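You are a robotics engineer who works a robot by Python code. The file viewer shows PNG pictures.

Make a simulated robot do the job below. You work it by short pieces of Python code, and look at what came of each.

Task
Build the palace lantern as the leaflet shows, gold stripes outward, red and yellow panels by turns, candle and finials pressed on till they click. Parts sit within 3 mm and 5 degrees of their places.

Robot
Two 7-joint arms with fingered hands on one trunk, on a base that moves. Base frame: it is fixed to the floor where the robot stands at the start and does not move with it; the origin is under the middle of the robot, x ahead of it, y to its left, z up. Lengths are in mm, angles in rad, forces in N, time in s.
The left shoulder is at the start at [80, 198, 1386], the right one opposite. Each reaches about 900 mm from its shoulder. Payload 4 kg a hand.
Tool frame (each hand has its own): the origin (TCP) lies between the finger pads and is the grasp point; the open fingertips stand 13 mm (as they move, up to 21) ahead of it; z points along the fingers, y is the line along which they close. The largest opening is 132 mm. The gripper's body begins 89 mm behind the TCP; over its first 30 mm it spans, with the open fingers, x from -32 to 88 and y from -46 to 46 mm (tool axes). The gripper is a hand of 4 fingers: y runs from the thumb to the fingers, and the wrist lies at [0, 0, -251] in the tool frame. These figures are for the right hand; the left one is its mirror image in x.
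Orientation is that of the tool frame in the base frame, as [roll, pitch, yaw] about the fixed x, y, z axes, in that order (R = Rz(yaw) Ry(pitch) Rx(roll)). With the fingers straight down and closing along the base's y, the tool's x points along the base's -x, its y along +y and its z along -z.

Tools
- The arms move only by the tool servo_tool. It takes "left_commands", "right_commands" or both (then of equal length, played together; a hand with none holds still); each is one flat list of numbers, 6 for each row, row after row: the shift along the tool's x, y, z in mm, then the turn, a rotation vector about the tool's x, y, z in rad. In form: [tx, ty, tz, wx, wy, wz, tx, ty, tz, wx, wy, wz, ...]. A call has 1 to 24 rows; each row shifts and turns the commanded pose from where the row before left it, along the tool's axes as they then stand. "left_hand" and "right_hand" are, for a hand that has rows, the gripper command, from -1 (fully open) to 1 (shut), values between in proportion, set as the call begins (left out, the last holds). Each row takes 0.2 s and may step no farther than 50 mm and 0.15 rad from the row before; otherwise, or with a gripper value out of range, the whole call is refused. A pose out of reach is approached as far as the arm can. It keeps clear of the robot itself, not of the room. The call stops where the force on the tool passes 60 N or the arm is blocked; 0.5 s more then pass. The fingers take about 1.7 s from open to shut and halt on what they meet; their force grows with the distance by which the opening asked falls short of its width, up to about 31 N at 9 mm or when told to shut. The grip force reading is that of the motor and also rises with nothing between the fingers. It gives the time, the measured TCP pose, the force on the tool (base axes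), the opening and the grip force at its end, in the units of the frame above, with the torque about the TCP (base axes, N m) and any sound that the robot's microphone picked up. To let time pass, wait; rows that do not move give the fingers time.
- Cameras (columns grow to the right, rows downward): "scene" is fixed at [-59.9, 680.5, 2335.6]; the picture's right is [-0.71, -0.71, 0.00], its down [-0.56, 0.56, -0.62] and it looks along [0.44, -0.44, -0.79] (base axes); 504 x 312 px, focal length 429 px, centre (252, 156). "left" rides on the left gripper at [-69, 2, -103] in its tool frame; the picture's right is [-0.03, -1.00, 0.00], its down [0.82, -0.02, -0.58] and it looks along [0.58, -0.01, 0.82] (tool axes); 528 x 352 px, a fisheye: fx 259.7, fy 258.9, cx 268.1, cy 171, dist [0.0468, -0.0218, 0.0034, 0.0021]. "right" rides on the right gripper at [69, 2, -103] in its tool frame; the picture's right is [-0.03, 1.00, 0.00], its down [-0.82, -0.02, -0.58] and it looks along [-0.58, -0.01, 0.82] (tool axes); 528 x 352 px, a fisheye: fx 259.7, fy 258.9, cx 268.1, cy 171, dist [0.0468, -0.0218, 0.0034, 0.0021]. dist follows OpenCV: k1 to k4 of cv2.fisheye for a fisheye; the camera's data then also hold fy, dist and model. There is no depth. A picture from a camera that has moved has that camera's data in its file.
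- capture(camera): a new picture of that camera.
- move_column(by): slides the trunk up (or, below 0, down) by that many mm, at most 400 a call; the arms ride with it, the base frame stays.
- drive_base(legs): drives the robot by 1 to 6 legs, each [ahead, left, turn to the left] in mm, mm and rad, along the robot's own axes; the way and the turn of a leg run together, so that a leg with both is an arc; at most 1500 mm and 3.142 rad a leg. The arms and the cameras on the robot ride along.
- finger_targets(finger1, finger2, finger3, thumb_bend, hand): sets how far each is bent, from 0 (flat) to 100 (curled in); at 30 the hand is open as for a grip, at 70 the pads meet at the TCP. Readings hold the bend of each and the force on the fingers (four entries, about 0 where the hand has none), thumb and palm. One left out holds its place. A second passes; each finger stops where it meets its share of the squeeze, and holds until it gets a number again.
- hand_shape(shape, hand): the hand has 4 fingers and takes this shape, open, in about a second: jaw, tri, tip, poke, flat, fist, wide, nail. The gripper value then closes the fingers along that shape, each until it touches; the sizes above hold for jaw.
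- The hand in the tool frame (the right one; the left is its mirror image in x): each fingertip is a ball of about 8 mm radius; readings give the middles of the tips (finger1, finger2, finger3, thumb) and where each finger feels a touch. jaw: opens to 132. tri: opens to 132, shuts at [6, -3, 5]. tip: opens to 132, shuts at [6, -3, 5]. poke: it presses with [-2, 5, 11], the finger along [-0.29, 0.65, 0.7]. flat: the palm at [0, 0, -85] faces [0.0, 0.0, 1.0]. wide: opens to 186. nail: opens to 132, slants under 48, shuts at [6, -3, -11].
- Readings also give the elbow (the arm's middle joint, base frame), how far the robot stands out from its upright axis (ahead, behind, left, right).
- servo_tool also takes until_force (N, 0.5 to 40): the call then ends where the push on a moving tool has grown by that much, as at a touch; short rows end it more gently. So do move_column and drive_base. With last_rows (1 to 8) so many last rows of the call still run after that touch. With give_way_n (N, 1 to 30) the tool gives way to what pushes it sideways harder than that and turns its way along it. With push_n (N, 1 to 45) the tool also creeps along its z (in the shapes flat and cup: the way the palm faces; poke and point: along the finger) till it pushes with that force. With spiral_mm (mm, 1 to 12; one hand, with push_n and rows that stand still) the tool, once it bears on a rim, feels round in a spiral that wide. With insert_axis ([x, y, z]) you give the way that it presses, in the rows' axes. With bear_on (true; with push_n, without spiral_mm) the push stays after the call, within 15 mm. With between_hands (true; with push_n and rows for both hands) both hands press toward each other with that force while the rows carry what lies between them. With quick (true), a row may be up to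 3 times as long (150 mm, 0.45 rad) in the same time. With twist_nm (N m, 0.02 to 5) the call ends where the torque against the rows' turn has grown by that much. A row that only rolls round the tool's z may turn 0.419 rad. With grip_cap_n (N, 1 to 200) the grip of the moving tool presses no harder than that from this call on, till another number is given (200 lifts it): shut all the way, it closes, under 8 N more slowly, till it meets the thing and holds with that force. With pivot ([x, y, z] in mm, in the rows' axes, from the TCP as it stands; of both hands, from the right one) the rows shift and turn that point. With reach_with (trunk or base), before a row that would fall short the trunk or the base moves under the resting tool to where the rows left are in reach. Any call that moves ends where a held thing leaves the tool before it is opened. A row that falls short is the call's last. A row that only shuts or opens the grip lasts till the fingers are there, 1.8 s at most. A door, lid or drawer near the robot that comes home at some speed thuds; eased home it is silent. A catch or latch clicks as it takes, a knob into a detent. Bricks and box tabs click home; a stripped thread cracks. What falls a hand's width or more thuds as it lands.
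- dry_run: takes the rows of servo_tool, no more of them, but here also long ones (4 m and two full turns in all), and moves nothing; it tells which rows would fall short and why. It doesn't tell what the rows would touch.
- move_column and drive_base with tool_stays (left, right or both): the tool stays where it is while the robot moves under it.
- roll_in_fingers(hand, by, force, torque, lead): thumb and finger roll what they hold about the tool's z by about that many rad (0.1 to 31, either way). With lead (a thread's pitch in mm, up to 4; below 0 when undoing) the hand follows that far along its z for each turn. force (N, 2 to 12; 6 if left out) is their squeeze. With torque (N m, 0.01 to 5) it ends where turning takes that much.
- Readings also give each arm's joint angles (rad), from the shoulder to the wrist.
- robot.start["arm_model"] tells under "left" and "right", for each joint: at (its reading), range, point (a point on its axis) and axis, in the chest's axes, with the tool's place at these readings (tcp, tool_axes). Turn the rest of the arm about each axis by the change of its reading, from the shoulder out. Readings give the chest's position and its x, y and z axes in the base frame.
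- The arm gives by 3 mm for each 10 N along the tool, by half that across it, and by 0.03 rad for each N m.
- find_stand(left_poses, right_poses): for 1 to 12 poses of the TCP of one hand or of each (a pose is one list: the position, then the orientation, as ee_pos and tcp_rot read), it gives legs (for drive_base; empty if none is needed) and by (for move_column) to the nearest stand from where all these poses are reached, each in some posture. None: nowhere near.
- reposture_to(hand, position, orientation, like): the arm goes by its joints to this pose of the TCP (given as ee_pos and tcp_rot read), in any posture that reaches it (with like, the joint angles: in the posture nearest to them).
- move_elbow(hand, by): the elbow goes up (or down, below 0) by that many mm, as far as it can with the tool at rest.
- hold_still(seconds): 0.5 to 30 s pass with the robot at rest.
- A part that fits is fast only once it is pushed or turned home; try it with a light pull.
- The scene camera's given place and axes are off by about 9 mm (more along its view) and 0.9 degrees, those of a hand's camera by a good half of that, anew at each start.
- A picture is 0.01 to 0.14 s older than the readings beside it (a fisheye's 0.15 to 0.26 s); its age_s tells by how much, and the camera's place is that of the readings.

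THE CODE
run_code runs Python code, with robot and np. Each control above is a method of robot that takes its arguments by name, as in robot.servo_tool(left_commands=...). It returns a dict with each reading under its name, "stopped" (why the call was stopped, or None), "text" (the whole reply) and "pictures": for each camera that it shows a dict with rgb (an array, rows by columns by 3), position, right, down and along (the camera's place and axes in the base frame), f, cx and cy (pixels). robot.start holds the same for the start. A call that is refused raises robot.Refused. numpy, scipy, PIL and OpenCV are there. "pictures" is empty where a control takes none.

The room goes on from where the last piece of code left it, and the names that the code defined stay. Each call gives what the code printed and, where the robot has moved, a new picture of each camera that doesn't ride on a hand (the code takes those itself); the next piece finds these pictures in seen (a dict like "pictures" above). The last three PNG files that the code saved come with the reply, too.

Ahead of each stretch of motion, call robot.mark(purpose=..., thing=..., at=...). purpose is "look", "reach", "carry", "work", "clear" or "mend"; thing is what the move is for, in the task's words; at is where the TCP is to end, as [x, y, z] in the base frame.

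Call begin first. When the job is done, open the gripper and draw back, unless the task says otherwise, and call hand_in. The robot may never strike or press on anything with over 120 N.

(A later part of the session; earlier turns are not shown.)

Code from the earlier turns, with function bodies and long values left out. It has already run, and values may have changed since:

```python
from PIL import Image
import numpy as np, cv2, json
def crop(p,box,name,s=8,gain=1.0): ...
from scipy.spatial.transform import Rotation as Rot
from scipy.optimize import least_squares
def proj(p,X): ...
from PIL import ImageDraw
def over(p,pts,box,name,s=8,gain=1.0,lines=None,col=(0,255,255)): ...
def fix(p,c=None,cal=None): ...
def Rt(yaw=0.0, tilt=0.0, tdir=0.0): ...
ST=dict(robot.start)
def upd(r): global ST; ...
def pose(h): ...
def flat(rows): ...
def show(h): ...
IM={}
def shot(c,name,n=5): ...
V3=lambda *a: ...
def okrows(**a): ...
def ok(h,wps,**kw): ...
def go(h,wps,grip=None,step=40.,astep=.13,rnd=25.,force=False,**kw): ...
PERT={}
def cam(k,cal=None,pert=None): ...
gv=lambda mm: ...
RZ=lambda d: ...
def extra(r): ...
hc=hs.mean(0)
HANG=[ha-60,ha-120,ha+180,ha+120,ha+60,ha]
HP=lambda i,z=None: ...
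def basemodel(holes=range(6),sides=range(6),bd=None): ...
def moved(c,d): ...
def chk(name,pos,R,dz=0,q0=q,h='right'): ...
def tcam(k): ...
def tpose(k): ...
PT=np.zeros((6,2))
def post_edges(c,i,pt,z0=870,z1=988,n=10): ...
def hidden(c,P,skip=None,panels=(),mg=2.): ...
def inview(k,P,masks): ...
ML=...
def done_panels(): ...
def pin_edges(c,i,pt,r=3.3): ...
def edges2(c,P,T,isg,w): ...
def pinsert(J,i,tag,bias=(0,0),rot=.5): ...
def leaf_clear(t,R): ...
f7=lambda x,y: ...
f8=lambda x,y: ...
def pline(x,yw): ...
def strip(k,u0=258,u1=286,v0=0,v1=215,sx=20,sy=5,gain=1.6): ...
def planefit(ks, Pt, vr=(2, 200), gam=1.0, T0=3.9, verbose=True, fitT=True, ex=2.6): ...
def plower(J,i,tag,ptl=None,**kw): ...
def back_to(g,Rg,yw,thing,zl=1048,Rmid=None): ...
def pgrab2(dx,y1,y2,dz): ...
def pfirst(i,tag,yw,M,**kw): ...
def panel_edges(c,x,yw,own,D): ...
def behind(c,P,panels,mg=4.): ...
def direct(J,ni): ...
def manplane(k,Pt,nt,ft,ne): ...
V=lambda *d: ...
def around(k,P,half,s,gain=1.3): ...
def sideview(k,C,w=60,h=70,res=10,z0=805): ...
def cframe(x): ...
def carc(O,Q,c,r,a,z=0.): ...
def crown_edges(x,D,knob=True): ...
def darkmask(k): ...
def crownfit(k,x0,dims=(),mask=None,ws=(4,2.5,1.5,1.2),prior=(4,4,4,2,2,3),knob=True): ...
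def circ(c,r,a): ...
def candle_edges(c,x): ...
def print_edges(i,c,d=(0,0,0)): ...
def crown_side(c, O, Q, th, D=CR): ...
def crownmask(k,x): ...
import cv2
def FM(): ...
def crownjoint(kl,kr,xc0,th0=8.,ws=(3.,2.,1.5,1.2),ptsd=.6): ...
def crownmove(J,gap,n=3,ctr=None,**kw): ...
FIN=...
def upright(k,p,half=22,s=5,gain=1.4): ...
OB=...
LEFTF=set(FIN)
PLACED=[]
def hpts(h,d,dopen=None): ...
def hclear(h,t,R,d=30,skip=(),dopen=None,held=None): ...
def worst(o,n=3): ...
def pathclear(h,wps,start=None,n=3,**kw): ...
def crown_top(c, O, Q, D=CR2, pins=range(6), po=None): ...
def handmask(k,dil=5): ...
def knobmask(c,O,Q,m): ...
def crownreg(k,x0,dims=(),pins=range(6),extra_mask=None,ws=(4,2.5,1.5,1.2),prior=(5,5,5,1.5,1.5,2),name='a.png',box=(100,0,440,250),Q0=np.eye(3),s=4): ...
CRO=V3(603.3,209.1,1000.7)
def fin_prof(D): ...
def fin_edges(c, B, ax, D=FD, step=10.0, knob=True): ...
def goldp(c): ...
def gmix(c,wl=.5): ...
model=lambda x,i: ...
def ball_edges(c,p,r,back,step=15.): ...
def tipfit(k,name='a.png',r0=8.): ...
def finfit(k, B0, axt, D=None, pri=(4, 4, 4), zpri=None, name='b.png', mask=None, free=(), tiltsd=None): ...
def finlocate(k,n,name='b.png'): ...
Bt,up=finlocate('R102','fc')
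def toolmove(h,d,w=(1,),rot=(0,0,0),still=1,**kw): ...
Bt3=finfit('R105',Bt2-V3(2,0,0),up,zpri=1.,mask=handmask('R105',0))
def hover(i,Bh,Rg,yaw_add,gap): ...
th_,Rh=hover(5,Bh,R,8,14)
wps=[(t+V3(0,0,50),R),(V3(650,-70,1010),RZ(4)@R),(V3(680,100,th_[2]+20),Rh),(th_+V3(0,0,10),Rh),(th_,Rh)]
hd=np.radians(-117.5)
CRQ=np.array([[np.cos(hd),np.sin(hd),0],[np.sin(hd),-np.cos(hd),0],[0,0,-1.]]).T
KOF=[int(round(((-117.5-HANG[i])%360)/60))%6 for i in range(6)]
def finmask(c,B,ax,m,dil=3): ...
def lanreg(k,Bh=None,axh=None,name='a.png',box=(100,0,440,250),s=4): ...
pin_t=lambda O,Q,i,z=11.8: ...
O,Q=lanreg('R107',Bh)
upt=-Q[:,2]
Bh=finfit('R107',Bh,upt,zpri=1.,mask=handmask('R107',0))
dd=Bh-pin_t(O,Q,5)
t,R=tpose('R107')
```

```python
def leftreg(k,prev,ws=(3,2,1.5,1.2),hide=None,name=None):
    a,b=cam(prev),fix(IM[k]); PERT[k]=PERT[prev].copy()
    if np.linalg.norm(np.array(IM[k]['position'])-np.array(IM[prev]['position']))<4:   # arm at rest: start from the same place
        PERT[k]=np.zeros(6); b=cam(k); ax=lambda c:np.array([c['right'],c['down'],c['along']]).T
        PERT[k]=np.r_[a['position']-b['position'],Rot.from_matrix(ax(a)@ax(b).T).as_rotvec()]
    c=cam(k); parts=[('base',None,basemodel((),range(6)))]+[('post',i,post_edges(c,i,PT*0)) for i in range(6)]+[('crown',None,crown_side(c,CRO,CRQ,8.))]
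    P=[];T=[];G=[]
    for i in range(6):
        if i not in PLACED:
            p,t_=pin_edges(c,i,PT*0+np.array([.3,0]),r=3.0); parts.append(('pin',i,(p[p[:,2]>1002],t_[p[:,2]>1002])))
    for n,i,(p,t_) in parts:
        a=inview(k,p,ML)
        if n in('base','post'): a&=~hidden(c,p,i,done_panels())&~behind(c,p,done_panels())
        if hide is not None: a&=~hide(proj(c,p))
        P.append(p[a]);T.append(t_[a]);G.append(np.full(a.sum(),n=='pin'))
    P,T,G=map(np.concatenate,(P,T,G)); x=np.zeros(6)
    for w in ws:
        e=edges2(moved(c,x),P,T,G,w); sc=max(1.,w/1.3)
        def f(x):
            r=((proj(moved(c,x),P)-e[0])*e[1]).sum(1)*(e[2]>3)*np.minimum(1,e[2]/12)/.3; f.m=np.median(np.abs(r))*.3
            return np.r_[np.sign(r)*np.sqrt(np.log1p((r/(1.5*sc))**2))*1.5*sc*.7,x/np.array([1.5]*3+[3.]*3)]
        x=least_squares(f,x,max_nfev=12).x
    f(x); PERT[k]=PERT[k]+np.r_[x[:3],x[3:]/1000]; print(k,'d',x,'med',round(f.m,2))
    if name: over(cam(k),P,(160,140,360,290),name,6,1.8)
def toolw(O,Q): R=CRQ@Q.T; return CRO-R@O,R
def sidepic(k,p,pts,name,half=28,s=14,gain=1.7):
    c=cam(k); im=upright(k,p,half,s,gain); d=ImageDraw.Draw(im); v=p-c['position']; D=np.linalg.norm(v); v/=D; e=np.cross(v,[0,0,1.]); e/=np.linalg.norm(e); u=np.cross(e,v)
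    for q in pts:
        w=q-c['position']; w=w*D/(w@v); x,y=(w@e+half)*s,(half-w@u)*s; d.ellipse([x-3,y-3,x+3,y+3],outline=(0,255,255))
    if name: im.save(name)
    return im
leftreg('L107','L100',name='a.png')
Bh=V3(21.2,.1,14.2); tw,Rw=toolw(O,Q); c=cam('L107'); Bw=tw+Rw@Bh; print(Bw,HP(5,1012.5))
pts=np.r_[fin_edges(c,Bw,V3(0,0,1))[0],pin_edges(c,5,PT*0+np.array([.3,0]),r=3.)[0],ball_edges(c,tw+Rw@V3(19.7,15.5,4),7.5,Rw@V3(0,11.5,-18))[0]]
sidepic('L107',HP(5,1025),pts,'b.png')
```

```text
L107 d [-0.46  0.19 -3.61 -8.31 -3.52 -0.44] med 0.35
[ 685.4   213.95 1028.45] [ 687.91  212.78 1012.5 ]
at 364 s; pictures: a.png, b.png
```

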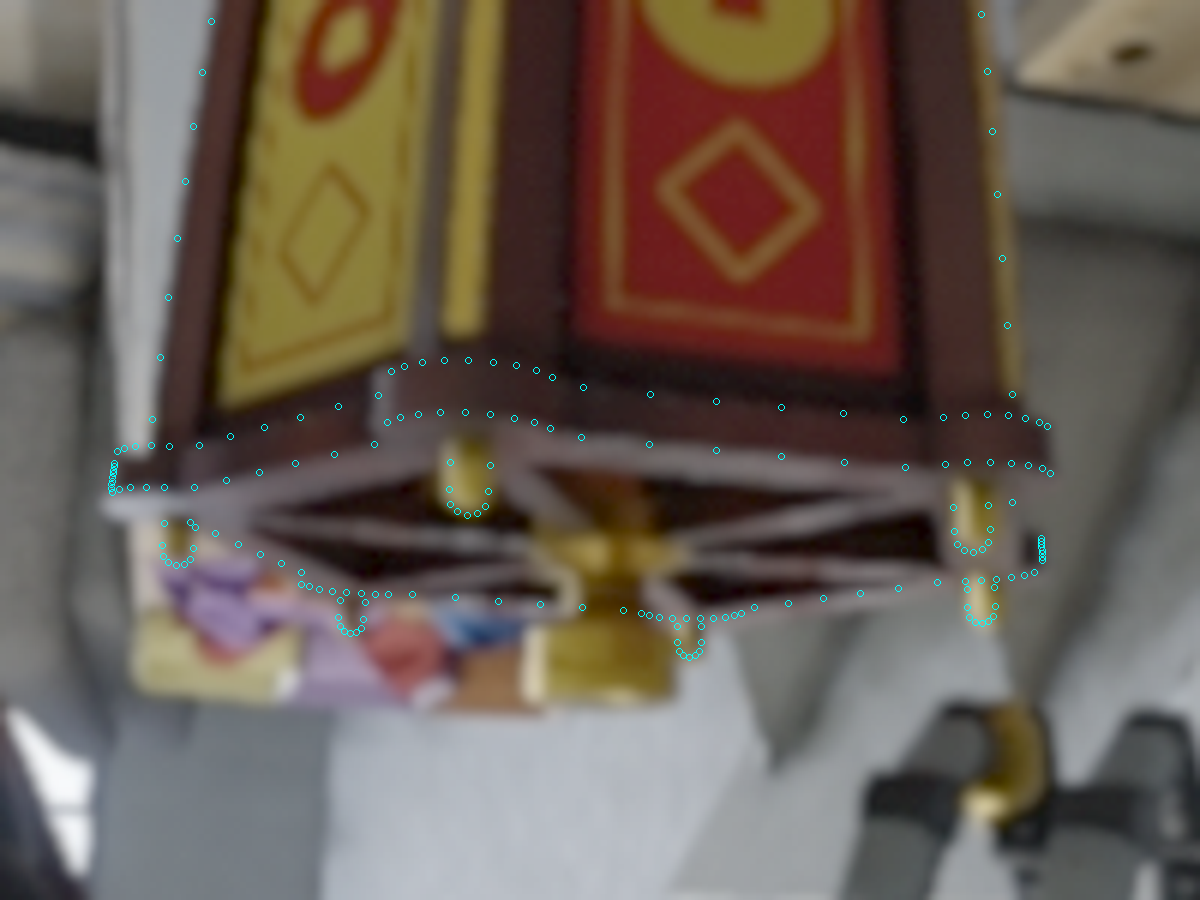

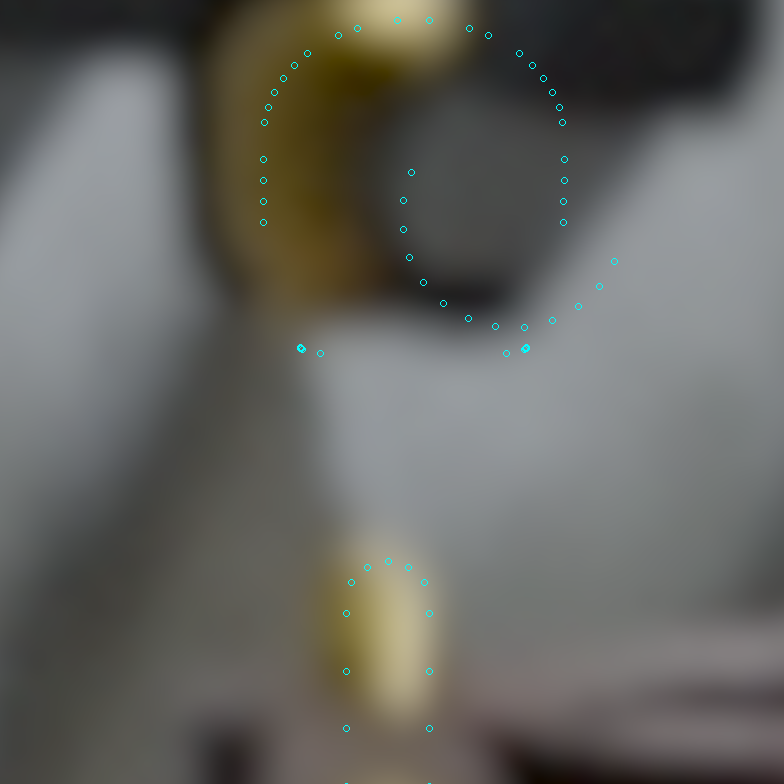

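```python
c=tcam('R107'); k5=KOF[5]; cc=85*np.array([np.cos(np.radians(60*k5)),np.sin(np.radians(60*k5))])
P=np.r_[carc(O,Q,cc,13.7,np.arange(0,360,10.))[0],carc(O,Q,cc,3.3,np.arange(0,360,30.))[0],carc(O,Q,cc,3.,np.arange(0,360,30.),-9)[0],fin_edges(c,Bh,upt)[0]]
over(c,P,(215,45,320,155),'a.png',9,1.5)
over(c,crown_top(c,O,Q)[0][0],(0,0,528,260),'b.png',3,1.4)
print(O,Q,tpose('R107'),toolw(O,Q),pose('right'))
```

```text
[72.31 67.14 34.87] [[ 0.99  0.08  0.14]
 [-0.08  1.    0.01]
 [-0.13 -0.02  0.99]] (array([ 696.69,  228.45, 1045.11]), array([[-0.53, -0.85,  0.07],
       [-0.84,  0.53,  0.11],
       [-0.14, -0.  , -0.99]])) (array([ 695.57,  230.1 , 1045.38]), array([[-0.53, -0.85,  0.08],
       [-0.84,  0.53,  0.11],
       [-0.14, -0.01, -0.99]])) (array([ 696.9,  229.3, 1045.1]), array([[-0.53, -0.85,  0.07],
       [-0.84,  0.53,  0.12],
       [-0.14, -0.  , -0.99]]))
at 364 s; pictures: a.png, b.png
```

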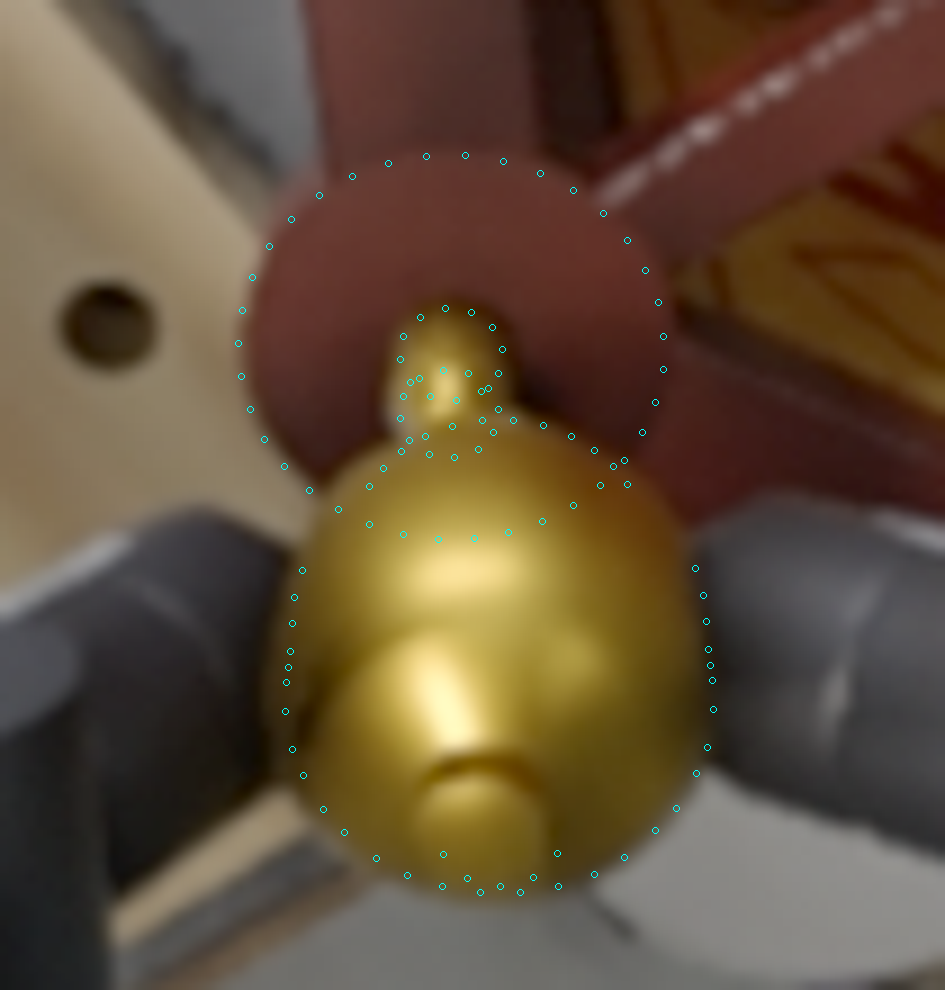

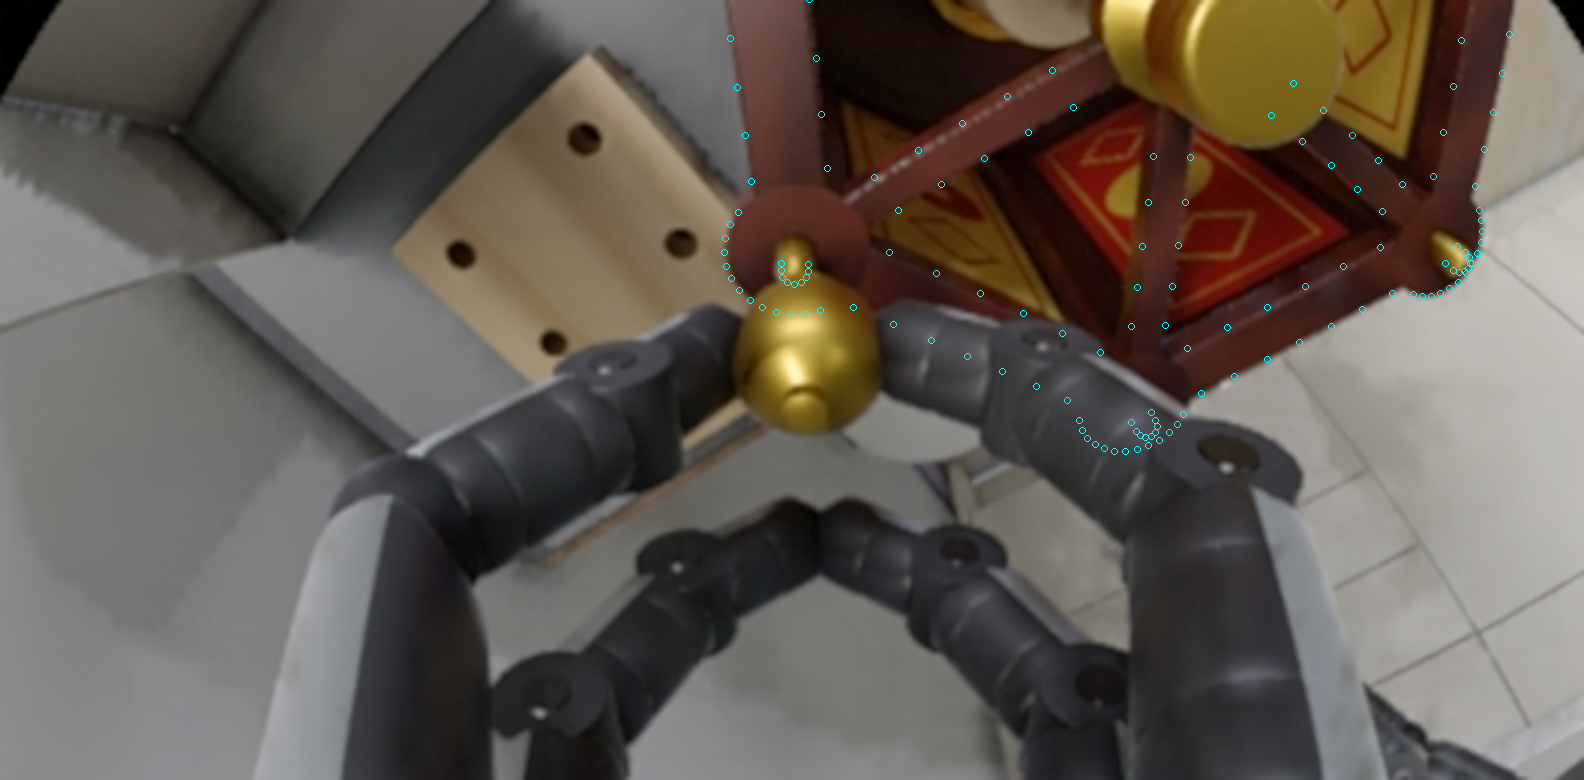

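```python
from scipy.ndimage import gaussian_filter
def sharp(k,sig=1.0,n=25):
    a=(IM[k]['rgb']/255.)**2.2+1e-4; x=a.copy(); G=lambda z:gaussian_filter(z,(sig,sig,0))
    for _ in range(n): x*=G(a/G(x))
    q=dict(IM[k]); q['rgb']=(255*np.clip(x,0,1)**(1/2.2)).astype(np.uint8); IM[k+'s']=q
    if k in PERT: PERT[k+'s']=PERT[k]
    return k+'s'
shot('left','L107b',12); PERT['L107b']=PERT['L107']; print(IM['L107b']['position'],IM['L107']['position'])
ks=sharp('L107b')
a=sidepic(ks,HP(5,1033),[],None,32,11,1.4); b=sidepic(ks,HP(5,1033),pts,None,32,11,1.4)
Image.fromarray(np.concatenate([np.array(a),np.array(b)],1)).save('a.png')
ims=[]
for k in('R103','R106','R107'):
    a=(255*(IM[k]['rgb']/255.)**(1/1.6)).astype(np.uint8); ims.append(np.array(Image.fromarray(a).crop((232,75,308,155)).resize((456,480),Image.BICUBIC)))
Image.fromarray(np.concatenate(ims,1)).save('b.png')
```

```text
[ 512.1  506.5 1060. ] [ 512.1  506.5 1060. ]
at 364 s; pictures: a.png, b.png
```

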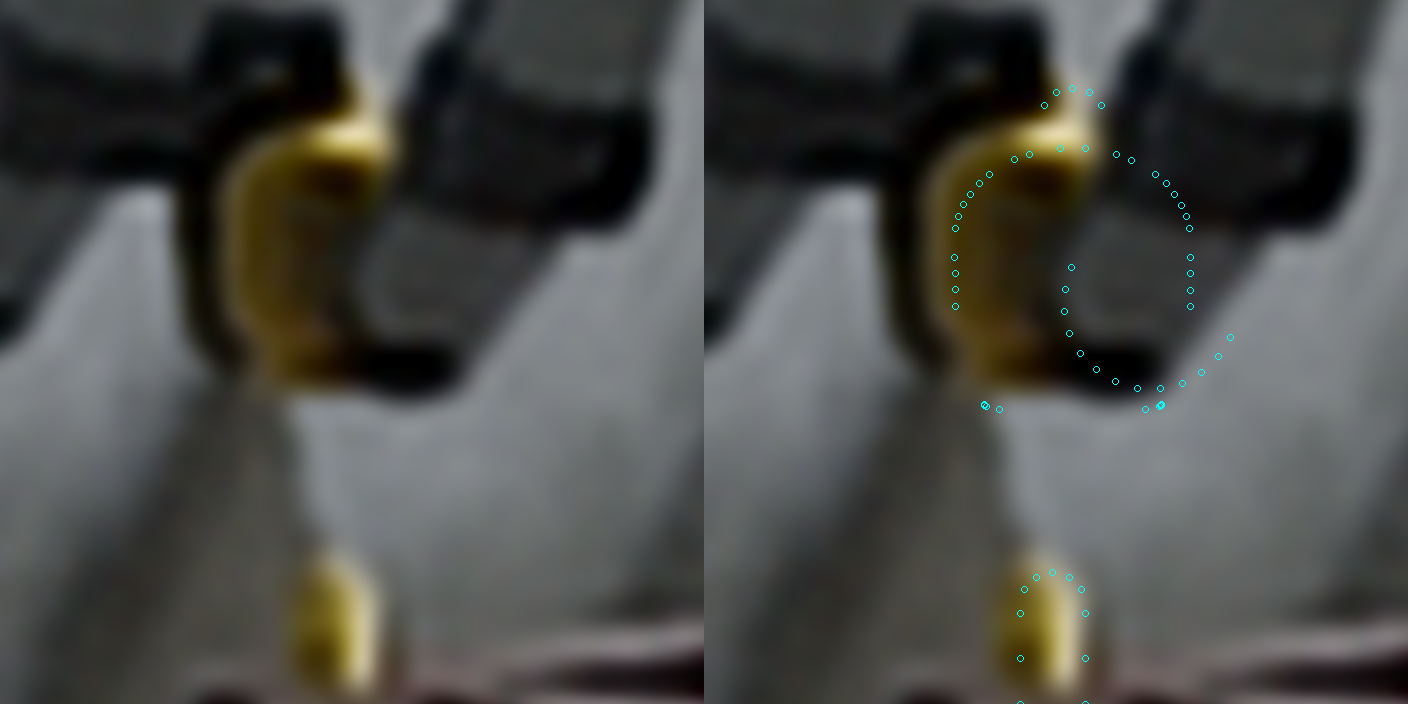

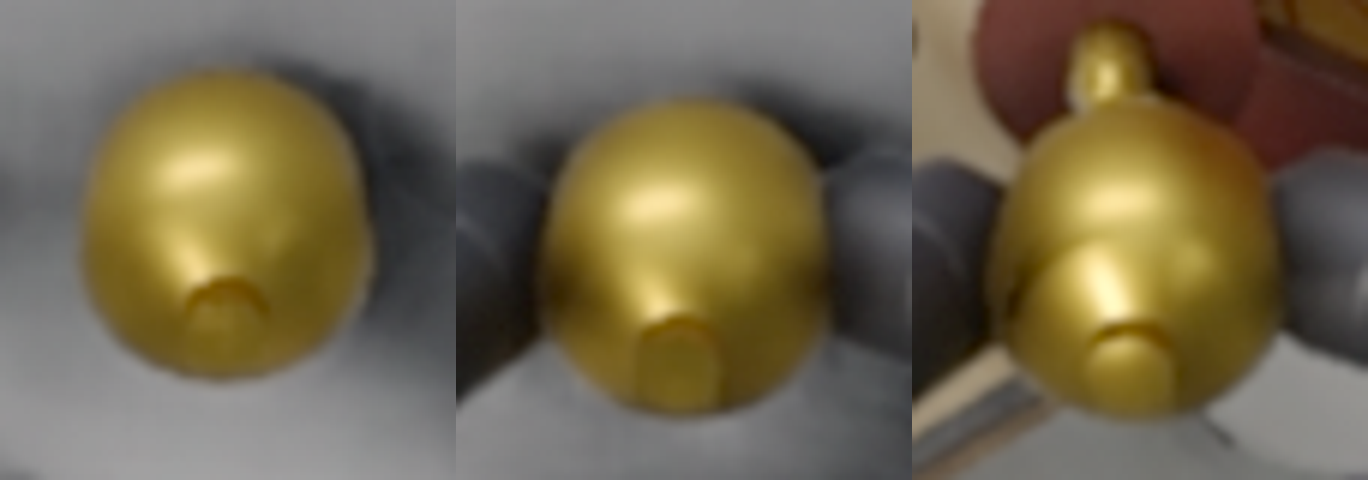

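```python
Bh=V3(20.4,-.2,14.0)
def fin_off(O,Q,i,Bh):
    u=-Q[:,2]; dd=Bh-pin_t(O,Q,i); g=dd@u; lat=dd-g*u; print('gap',round(g,2),'lateral',lat); return g,lat,u
g,lat,u=fin_off(O,Q,5,Bh)
toolmove('right',-lat-(g-3.5)*u,(2,2,1))
shot('right','R108'); shot('left','L108',10)
O,Q=lanreg('R108',Bh,name=None); g,lat,u=fin_off(O,Q,5,Bh)
def bosspic(k,O,Q,i,Bh,name='a.png'):
    c=tcam(k); kk=KOF[i]; cc=85*np.array([np.cos(np.radians(60*kk)),np.sin(np.radians(60*kk))]); uv=proj(c,Bh[None])[0].round().astype(int)
    P=np.r_[carc(O,Q,cc,13.7,np.arange(0,360,10.))[0],carc(O,Q,cc,3.3,np.arange(0,360,30.))[0],fin_edges(c,Bh,-Q[:,2])[0]]
    over(c,P,(uv[0]-55,uv[1]-55,uv[0]+55,uv[1]+50),name,8,1.5)
def leftpic(k,O,Q,i,Bh,name='b.png',z=1022):
    tw,Rw=toolw(O,Q); c=cam(k); pts=np.r_[fin_edges(c,tw+Rw@Bh,V3(0,0,1))[0],pin_edges(c,i,PT*0+np.array([.3,0]),r=3.)[0]]; ks=sharp(k)
    a=sidepic(ks,HP(i,z),[],None,32,11,1.4); b=sidepic(ks,HP(i,z),pts,None,32,11,1.4); Image.fromarray(np.concatenate([np.array(a),np.array(b)],1)).save(name)
leftreg('L108','L107'); bosspic('R108',O,Q,5,Bh); leftpic('L108',O,Q,5,Bh)
```

```text
gap 16.26 lateral [-0.23  2.7   0.02]
right pos [ 699.1  224.6 1032.6] rot [-3.139, 0.143, -2.131] F [0.1, -0.3, -0.6] T [0.0, -0.01, -0.04] open 10.3 grip 15.5 q [-0.784, 0.744, 0.429, 0.66, 2.454, 2.08, 0.724] chest z 1396.4 t 365.7
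R108 crown [69.75 71.98 22.71 -0.49  0.12 -0.25] sd [0.14 0.1  0.38 0.24 0.28 0.12] n 57 med 0.15 {}
gap 4.7 lateral [ 0.98 -2.25 -0.11]
L108 d [-0.42  0.96 -1.17 -5.07 -0.35  0.13] med 0.3
at 366 s; pictures: scene, a.png, b.png
```

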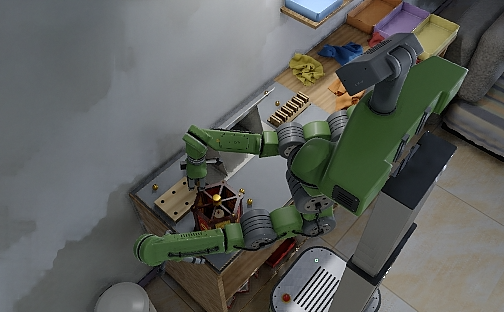

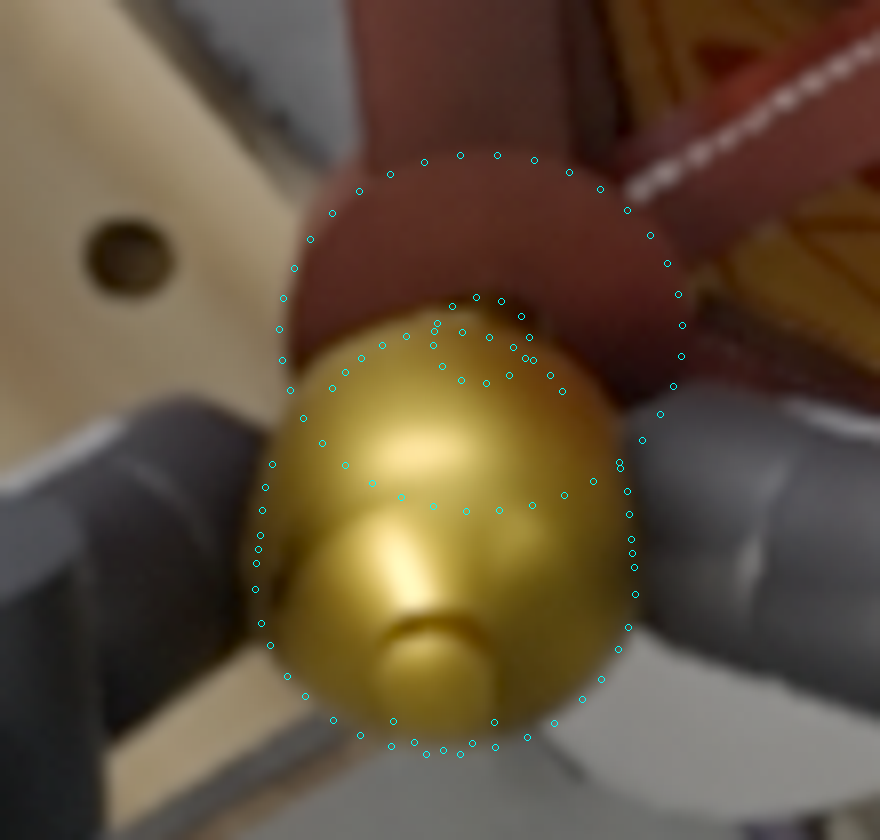

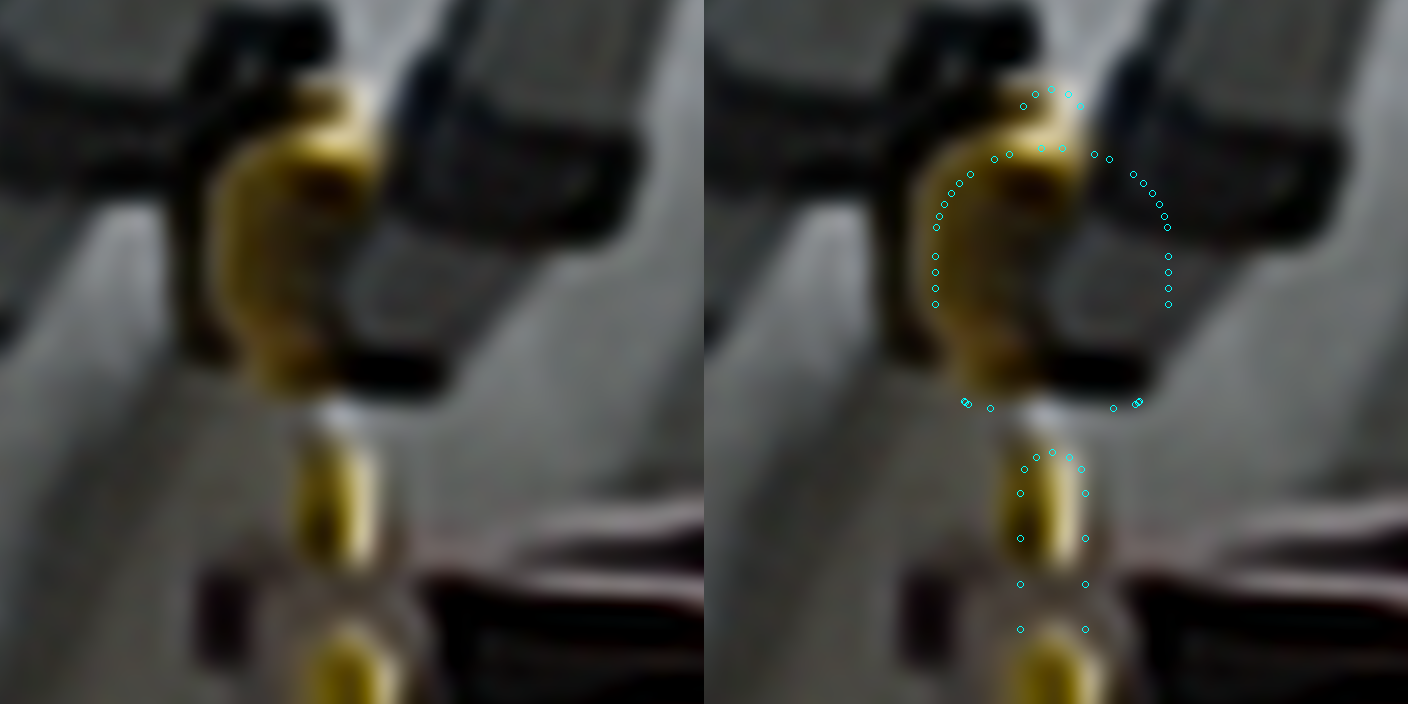

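```python
Bh=V3(20.6,-.2,14.0); g,lat,u=fin_off(O,Q,5,Bh)
toolmove('right',-lat*.9-2*u,(1,))
shot('right','R109'); shot('left','L109',10)
O,Q=lanreg('R109',Bh,name=None); g,lat,u=fin_off(O,Q,5,Bh)
leftreg('L109','L108'); bosspic('R109',O,Q,5,Bh); leftpic('L109',O,Q,5,Bh)
```

```text
gap 4.67 lateral [ 1.18 -2.25 -0.14]
right pos [ 700.   228.4 1032.5] rot [-3.139, 0.143, -2.131] F [0.5, 0.1, 0.1] T [-0.03, 0.0, 0.0] open 10.3 grip 15.5 q [-0.789, 0.75, 0.419, 0.656, 2.457, 2.072, 0.731] chest z 1396.4 t 366.2
R109 crown [70.39 71.44 21.3  -0.27  0.09  0.04] sd [0.14 0.11 0.42 0.27 0.29 0.13] n 52 med 0.1 {}
gap 3.24 lateral [ 0.13 -1.59 -0.01]
L109 d [ 0.1  -0.24 -0.37 -1.1  -0.58 -0.  ] med 0.28
at 366 s; pictures: scene, a.png, b.png
```

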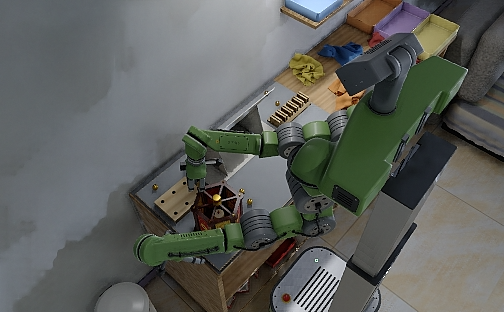

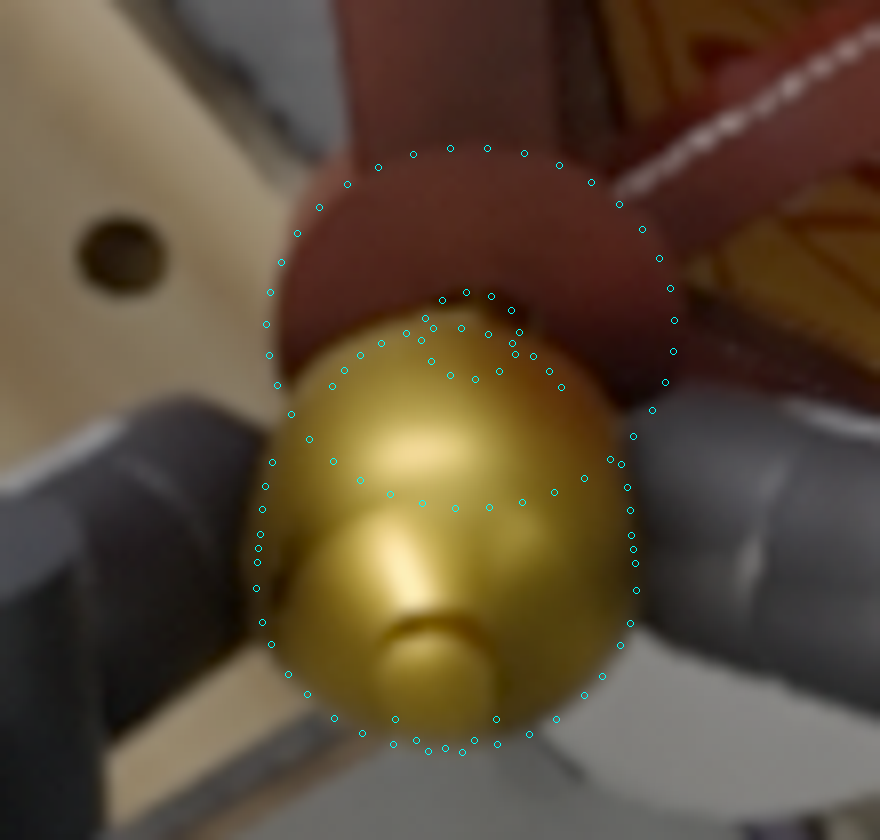

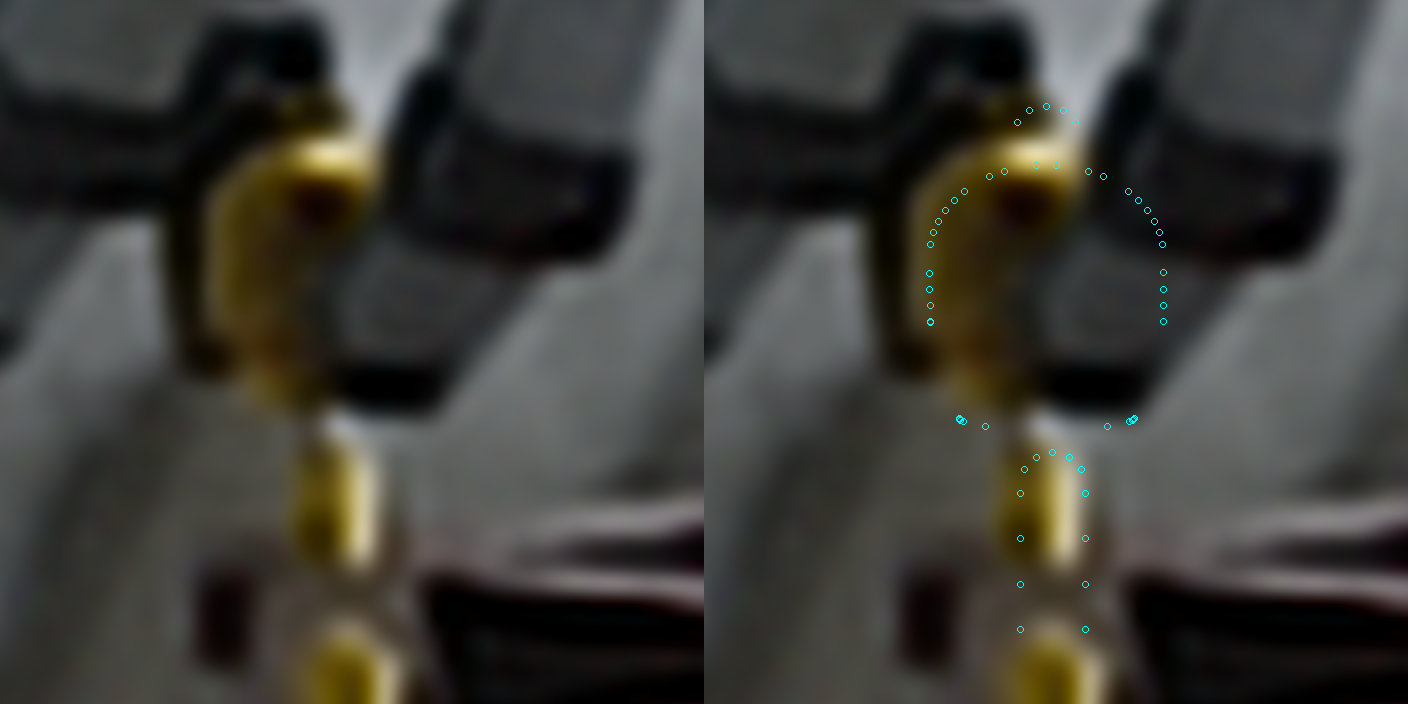

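```python
rows=[np.r_[-lat-.7*u,0,0,0]]+[np.r_[-2*u,0,0,0]]*9
r=upd(robot.servo_tool(right_commands=flat(np.array(rows)),until_force=5)); extra(r); show('right'); print(ST['right_fingertips'],ST['right_finger forces'],r.get('right_touch'),r.get('heard'))
shot('right','R110'); shot('left','L110',10)
O,Q=lanreg('R110',Bh,name=None); g,lat,u=fin_off(O,Q,5,Bh)
leftreg('L110','L109'); bosspic('R110',O,Q,5,Bh); leftpic('L110',O,Q,5,Bh,z=1015)
```

```text
STOPPED: stopped in row 10 (right hand): the force on the tool changed by as much as was asked; the commanded pose now lies on the row's line, as far along as the tool got
{'heard': 'snap', 'stopped in row 10 (right hand)': "the force on the tool changed by as much as was asked; the commanded pose now lies on the row's line, as far along as the tool got"} []
right pos [ 698.7  228.4 1018.1] rot [-3.137, 0.142, -2.131] F [-0.3, -0.5, 0.8] T [-0.03, 0.02, 0.01] open 10.7 grip 15.3 q [-0.791, 0.75, 0.389, 0.658, 2.478, 2.03, 0.756] chest z 1396.3 t 368.8
[[17.8, 16.0, 4.2], [-17.2, 5.6, 3.6], [-18.1, -3.6, 5.2], [17.9, -14.2, 5.6]] [13.1, 0.0, 0.0, 0.0, 13.4, 0.0] [[17.4, 11.3, 3.2], None, None, [19.1, -10.0, 4.1]] snap
R110 crown [68.98 69.12  7.59 -0.02 -0.06  0.08] sd [0.15 0.11 0.38 0.28 0.32 0.15] n 39 med 0.14 {}
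gap -11.06 lateral [-0.44  0.58  0.06]
L110 d [ 0.4  -0.45 -0.25  0.75 -1.35 -1.06] med 0.26
at 369 s; pictures: scene, a.png, b.png
```

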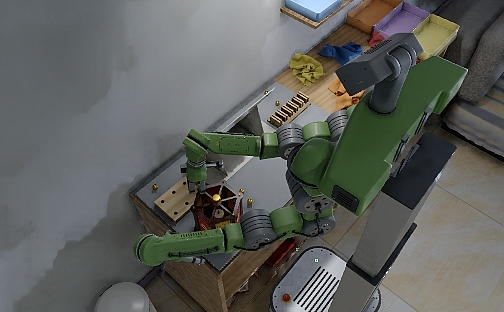

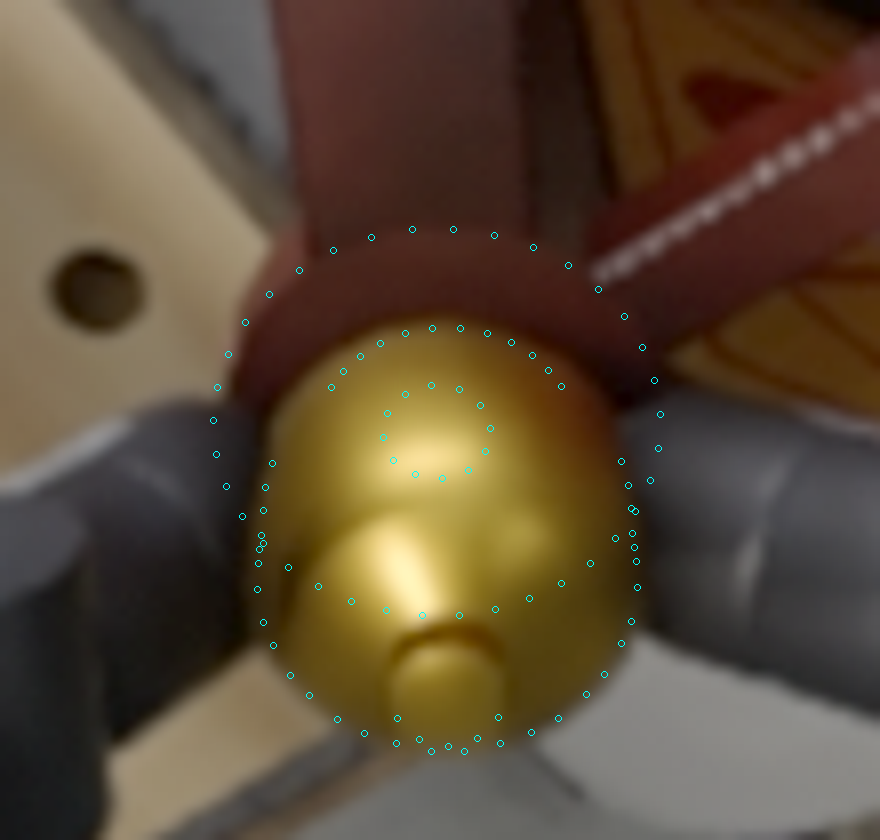

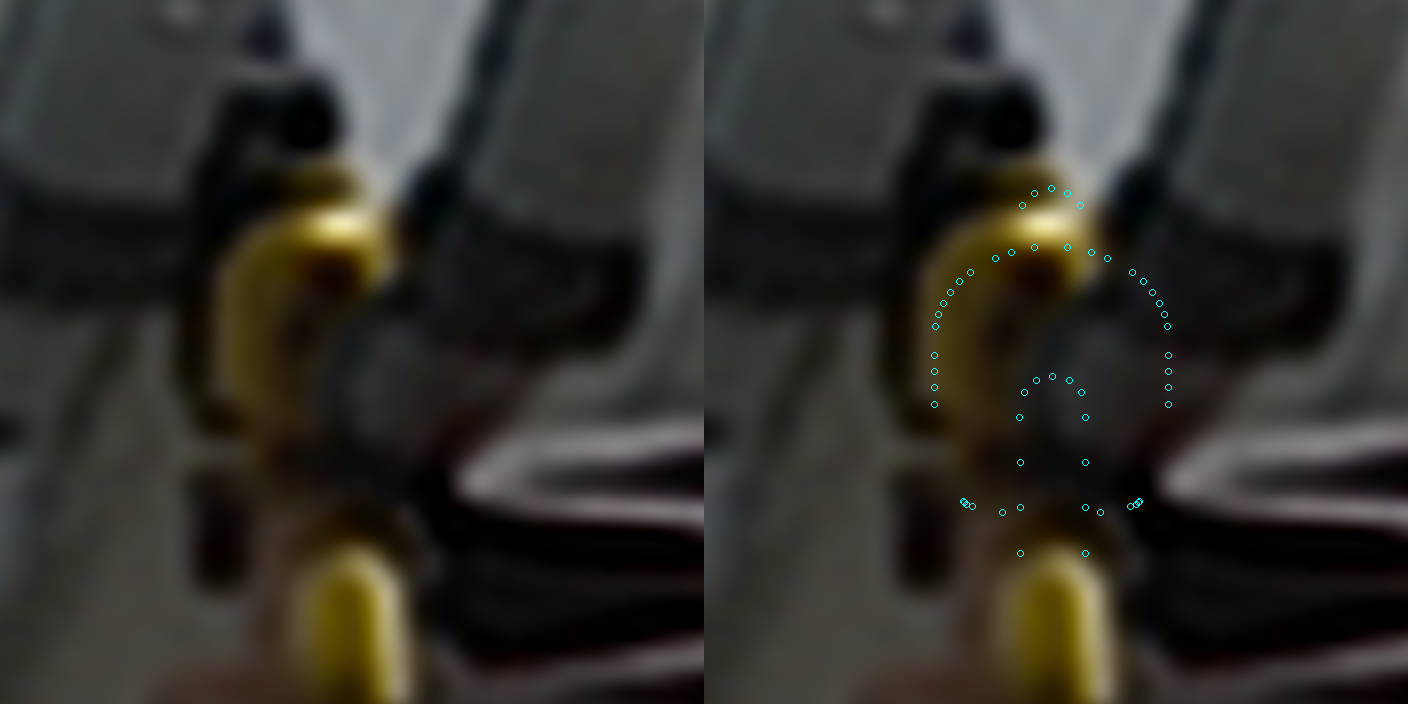

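```python
PLACED.append(5); FIN['fa']=V3(656.5,43.5,822)
GPW=V3(18,0,5)
for n in('fa','fb'):
  for yw in(40,60,75,90):
    for tl in(8,15):
        R=Rt(yw,tl,yw); t=FIN[n]+V3(0,0,2)-R@GPW; o={}
        for dz in(0,50,100,150,200):
            for k,v in hclear('right',t+V3(0,0,dz),R,30,skip=(n,)).items(): o[k]=min(o.get(k,1e9),v)
        o.pop('counter'); print(n,yw,tl,worst(o,3))
qr=np.array(ST['right_joint angles'])
for n in('fa','fb'):
    R=Rt(75,12,75); chk(n,FIN[n]-R@GPW,R,q0=qr); chk(n,FIN[n]-R@GPW+V3(0,0,230),R,q0=qr)
```

```text
fa 40 8 [('lantern', 2), ('fb', 18), ('p0', 23)]
fa 40 15 [('lantern', 5), ('fb', 16), ('p0', 28)]
fa 60 8 [('lantern', 5), ('fb', 5), ('p0', 33)]
fa 60 15 [('fb', 3), ('lantern', 10), ('p0', 35)]
fa 75 8 [('fb', 0), ('lantern', 13), ('p0', 43)]
fa 75 15 [('fb', 0), ('lantern', 18), ('p0', 44)]
fa 90 8 [('fb', 2), ('lantern', 23), ('p0', 52)]
fa 90 15 [('fb', 3), ('lantern', 24), ('p0', 53)]
fb 40 8 [('lantern', -11), ('fa', -8), ('p1', 20)]
fb 40 15 [('lantern', -6), ('fa', -5), ('p1', 20)]
fb 60 8 [('lantern', 1), ('fa', 3), ('p1', 18)]
fb 60 15 [('lantern', 4), ('fa', 5), ('p1', 22)]
fb 75 8 [('fa', 2), ('lantern', 9), ('p1', 26)]
fb 75 15 [('fa', 2), ('lantern', 10), ('p1', 28)]
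fb 90 8 [('fa', 0), ('lantern', 15), ('p1', 36)]
fb 90 15 [('fa', 0), ('lantern', 16), ('p1', 38)]
fa [661.  60. 831.] err 0.0 q [-0.56  0.12  0.34  1.16  2.73  1.76  0.35] margin 0.13 elbow [ 401. -174. 1096.]
fa [ 661.   60. 1061.] err 0.0 q [-0.56  0.02  0.95  1.2   2.16  2.67 -0.15] margin 0.19 elbow [ 429. -154. 1164.]
fb [601.  68. 831.] err 0.0 q [-0.67 -0.02  0.35  1.33  2.69  1.8   0.45] margin 0.17 elbow [ 362. -192. 1082.]
fb [ 601.   68. 1061.] err 0.0 q [-0.67 -0.27  1.28  1.12  2.25  2.54  0.05] margin 0.32 elbow [ 384. -172. 1176.]
at 369 s; pictures: none, as the robot has not moved
```

```python
NS=np.array([[np.cos(np.radians(a+30)),np.sin(np.radians(a+30))] for a in HANG])
def hclear(h,t,R,d=30,skip=(),dopen=None,held=None):
    P,Rr=hpts(h,d,dopen)
    if held is not None: P=np.r_[P,[held]]; Rr=np.r_[Rr,13.]
    W=t+P@R.T; o={}
    for n,(a,b) in OB.items():
        if n=='wall': o[n]=(1025-(W[:,1]+100)*.05-W[:,0]-Rr).min(); continue
        o[n]=(np.linalg.norm(np.maximum(np.maximum(a-W,W-b),0),axis=1)-Rr).min()
    dz=lambda z0,z1:np.maximum(np.maximum(z0-W[:,2],W[:,2]-z1),0)
    def cyl(c,r,z0,z1): return (np.hypot(np.maximum(np.linalg.norm(W[:,:2]-c[:2],axis=1)-r,0),dz(z0,z1))-Rr).min()
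    def cap(c,r,z0,z1): return (np.hypot(np.linalg.norm(W[:,:2]-c[:2],axis=1),dz(z0,z1))-Rr-r).min()
    hx=lambda ap,z0,z1:(np.hypot(np.maximum(((W[:,:2]-hc[:2])@NS.T).max(1)-ap,0),dz(z0,z1))-Rr).min()
    for n in LEFTF:
        if n not in skip: o[n]=cap(FIN[n],11,815,827)
    o['lantern']=min([hx(88,810,841),hx(80,841,1001)]+[cyl(HP(i),14,841,1001) for i in range(6)]); o['knob']=cyl(hc,14,1000,1032)
    for i in range(6):
        if i not in skip: o['p%d'%i]=cap(HP(i),11,1000,1019) if i in PLACED else cyl(HP(i),3.5,1000,1014)
    o['leaf']=min(leaf_clear(t,R)) if h=='right' else 999
    return o
for n in('fa','fb'):
  for yw in(0,15,30,45,60,90,120):
    for tl in(10,):
        R=Rt(yw,tl,yw); t=FIN[n]+V3(0,0,2)-R@GPW; o={}
        for dz in range(0,201,10):
            for k,v in hclear('right',t+V3(0,0,dz),R,26,skip=(n,'fa')).items(): o[k]=min(o.get(k,1e9),v)
        o.pop('counter'); print(n,yw,tl,worst(o,3))
```

```text
fa 0 10 [('lantern', 15), ('p0', 25), ('p1', 41)]
fa 15 10 [('lantern', 15), ('p0', 25), ('fb', 35)]
fa 30 10 [('lantern', 9), ('p0', 20), ('fb', 26)]
fa 45 10 [('lantern', 14), ('fb', 17), ('p0', 24)]
fa 60 10 [('fb', 10), ('lantern', 23), ('p0', 34)]
fa 90 10 [('fb', 8), ('lantern', 35), ('p0', 49)]
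fa 120 10 [('fb', 1), ('lantern', 24), ('p0', 39)]
fb 0 10 [('lantern', 11), ('p1', 22), ('p0', 26)]
fb 15 10 [('lantern', 7), ('p1', 19), ('p0', 34)]
fb 30 10 [('lantern', 6), ('p1', 21), ('p0', 43)]
fb 45 10 [('lantern', 3), ('p1', 14), ('p0', 50)]
fb 60 10 [('lantern', 7), ('p1', 17), ('p0', 57)]
fb 90 10 [('lantern', 24), ('p1', 35), ('p0', 42)]
fb 120 10 [('lantern', 14), ('p0', 26), ('p1', 41)]
at 369 s; pictures: none, as the robot has not moved
```

```python
def release(h,rise=32,op=37,back=(0,0,0)):
    t,R=pose(h); D=[V3(0,0,0),V3(0,0,rise*.25),V3(0,0,rise*.4)+np.array(back)*.3,V3(0,0,rise*.35)+np.array(back)*.7]
    rows=np.array([np.r_[R.T@d,0,0,0] for d in D]); assert okrows(**{h+'_commands':flat(rows)})
    robot.mark(purpose='clear',thing='finial',at=[float(v) for v in (t+sum(D)).round()])
    r=upd(robot.servo_tool(**{h+'_commands':flat(rows),h+'_hand':gv(op)})); extra(r); show(h); print(ST[h+'_fingertips'],ST[h+'_finger forces'])
release('right')
shot('right','R111'); shot('left','L111',10); leftreg('L111','L110')
c=cam('L111'); ks=sharp('L111'); pts=fin_edges(c,HP(5,1000.7)+V3(.3,0,0),V3(0,0,1))[0]
Image.fromarray(np.concatenate([np.array(sidepic(ks,HP(5,1015),p,None,32,11,1.4)) for p in([],pts)],1)).save('b.png')
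O,Q=lanreg('R111',None,name=None); bosspic('R111',O,Q,5,pin_t(O,Q,5,0))
```

```text
right pos [ 699.6  227.7 1050.2] rot [-3.139, 0.143, -2.131] F [0.1, 0.7, 0.0] T [0.03, -0.02, 0.02] open 38.4 grip 0.1 q [-0.789, 0.747, 0.461, 0.66, 2.421, 2.135, 0.698] chest z 1396.3 t 371.1
[[17.9, 26.4, 4.6], [-17.9, 25.8, 4.8], [-17.3, -25.2, 5.3], [18.1, -26.5, 4.8]] [0.0, 0.1, 0.0, 0.1, 0.0, 0.0]
L111 d [-0.19 -0.1   0.08 -0.99  0.7  -0.1 ] med 0.25
R111 crown [72.75 69.7  39.24 -0.34 -0.16  0.02] sd [0.15 0.12 0.37 0.24 0.22 0.12] n 66 med 0.21 {}
at 371 s; pictures: scene, b.png, a.png
```

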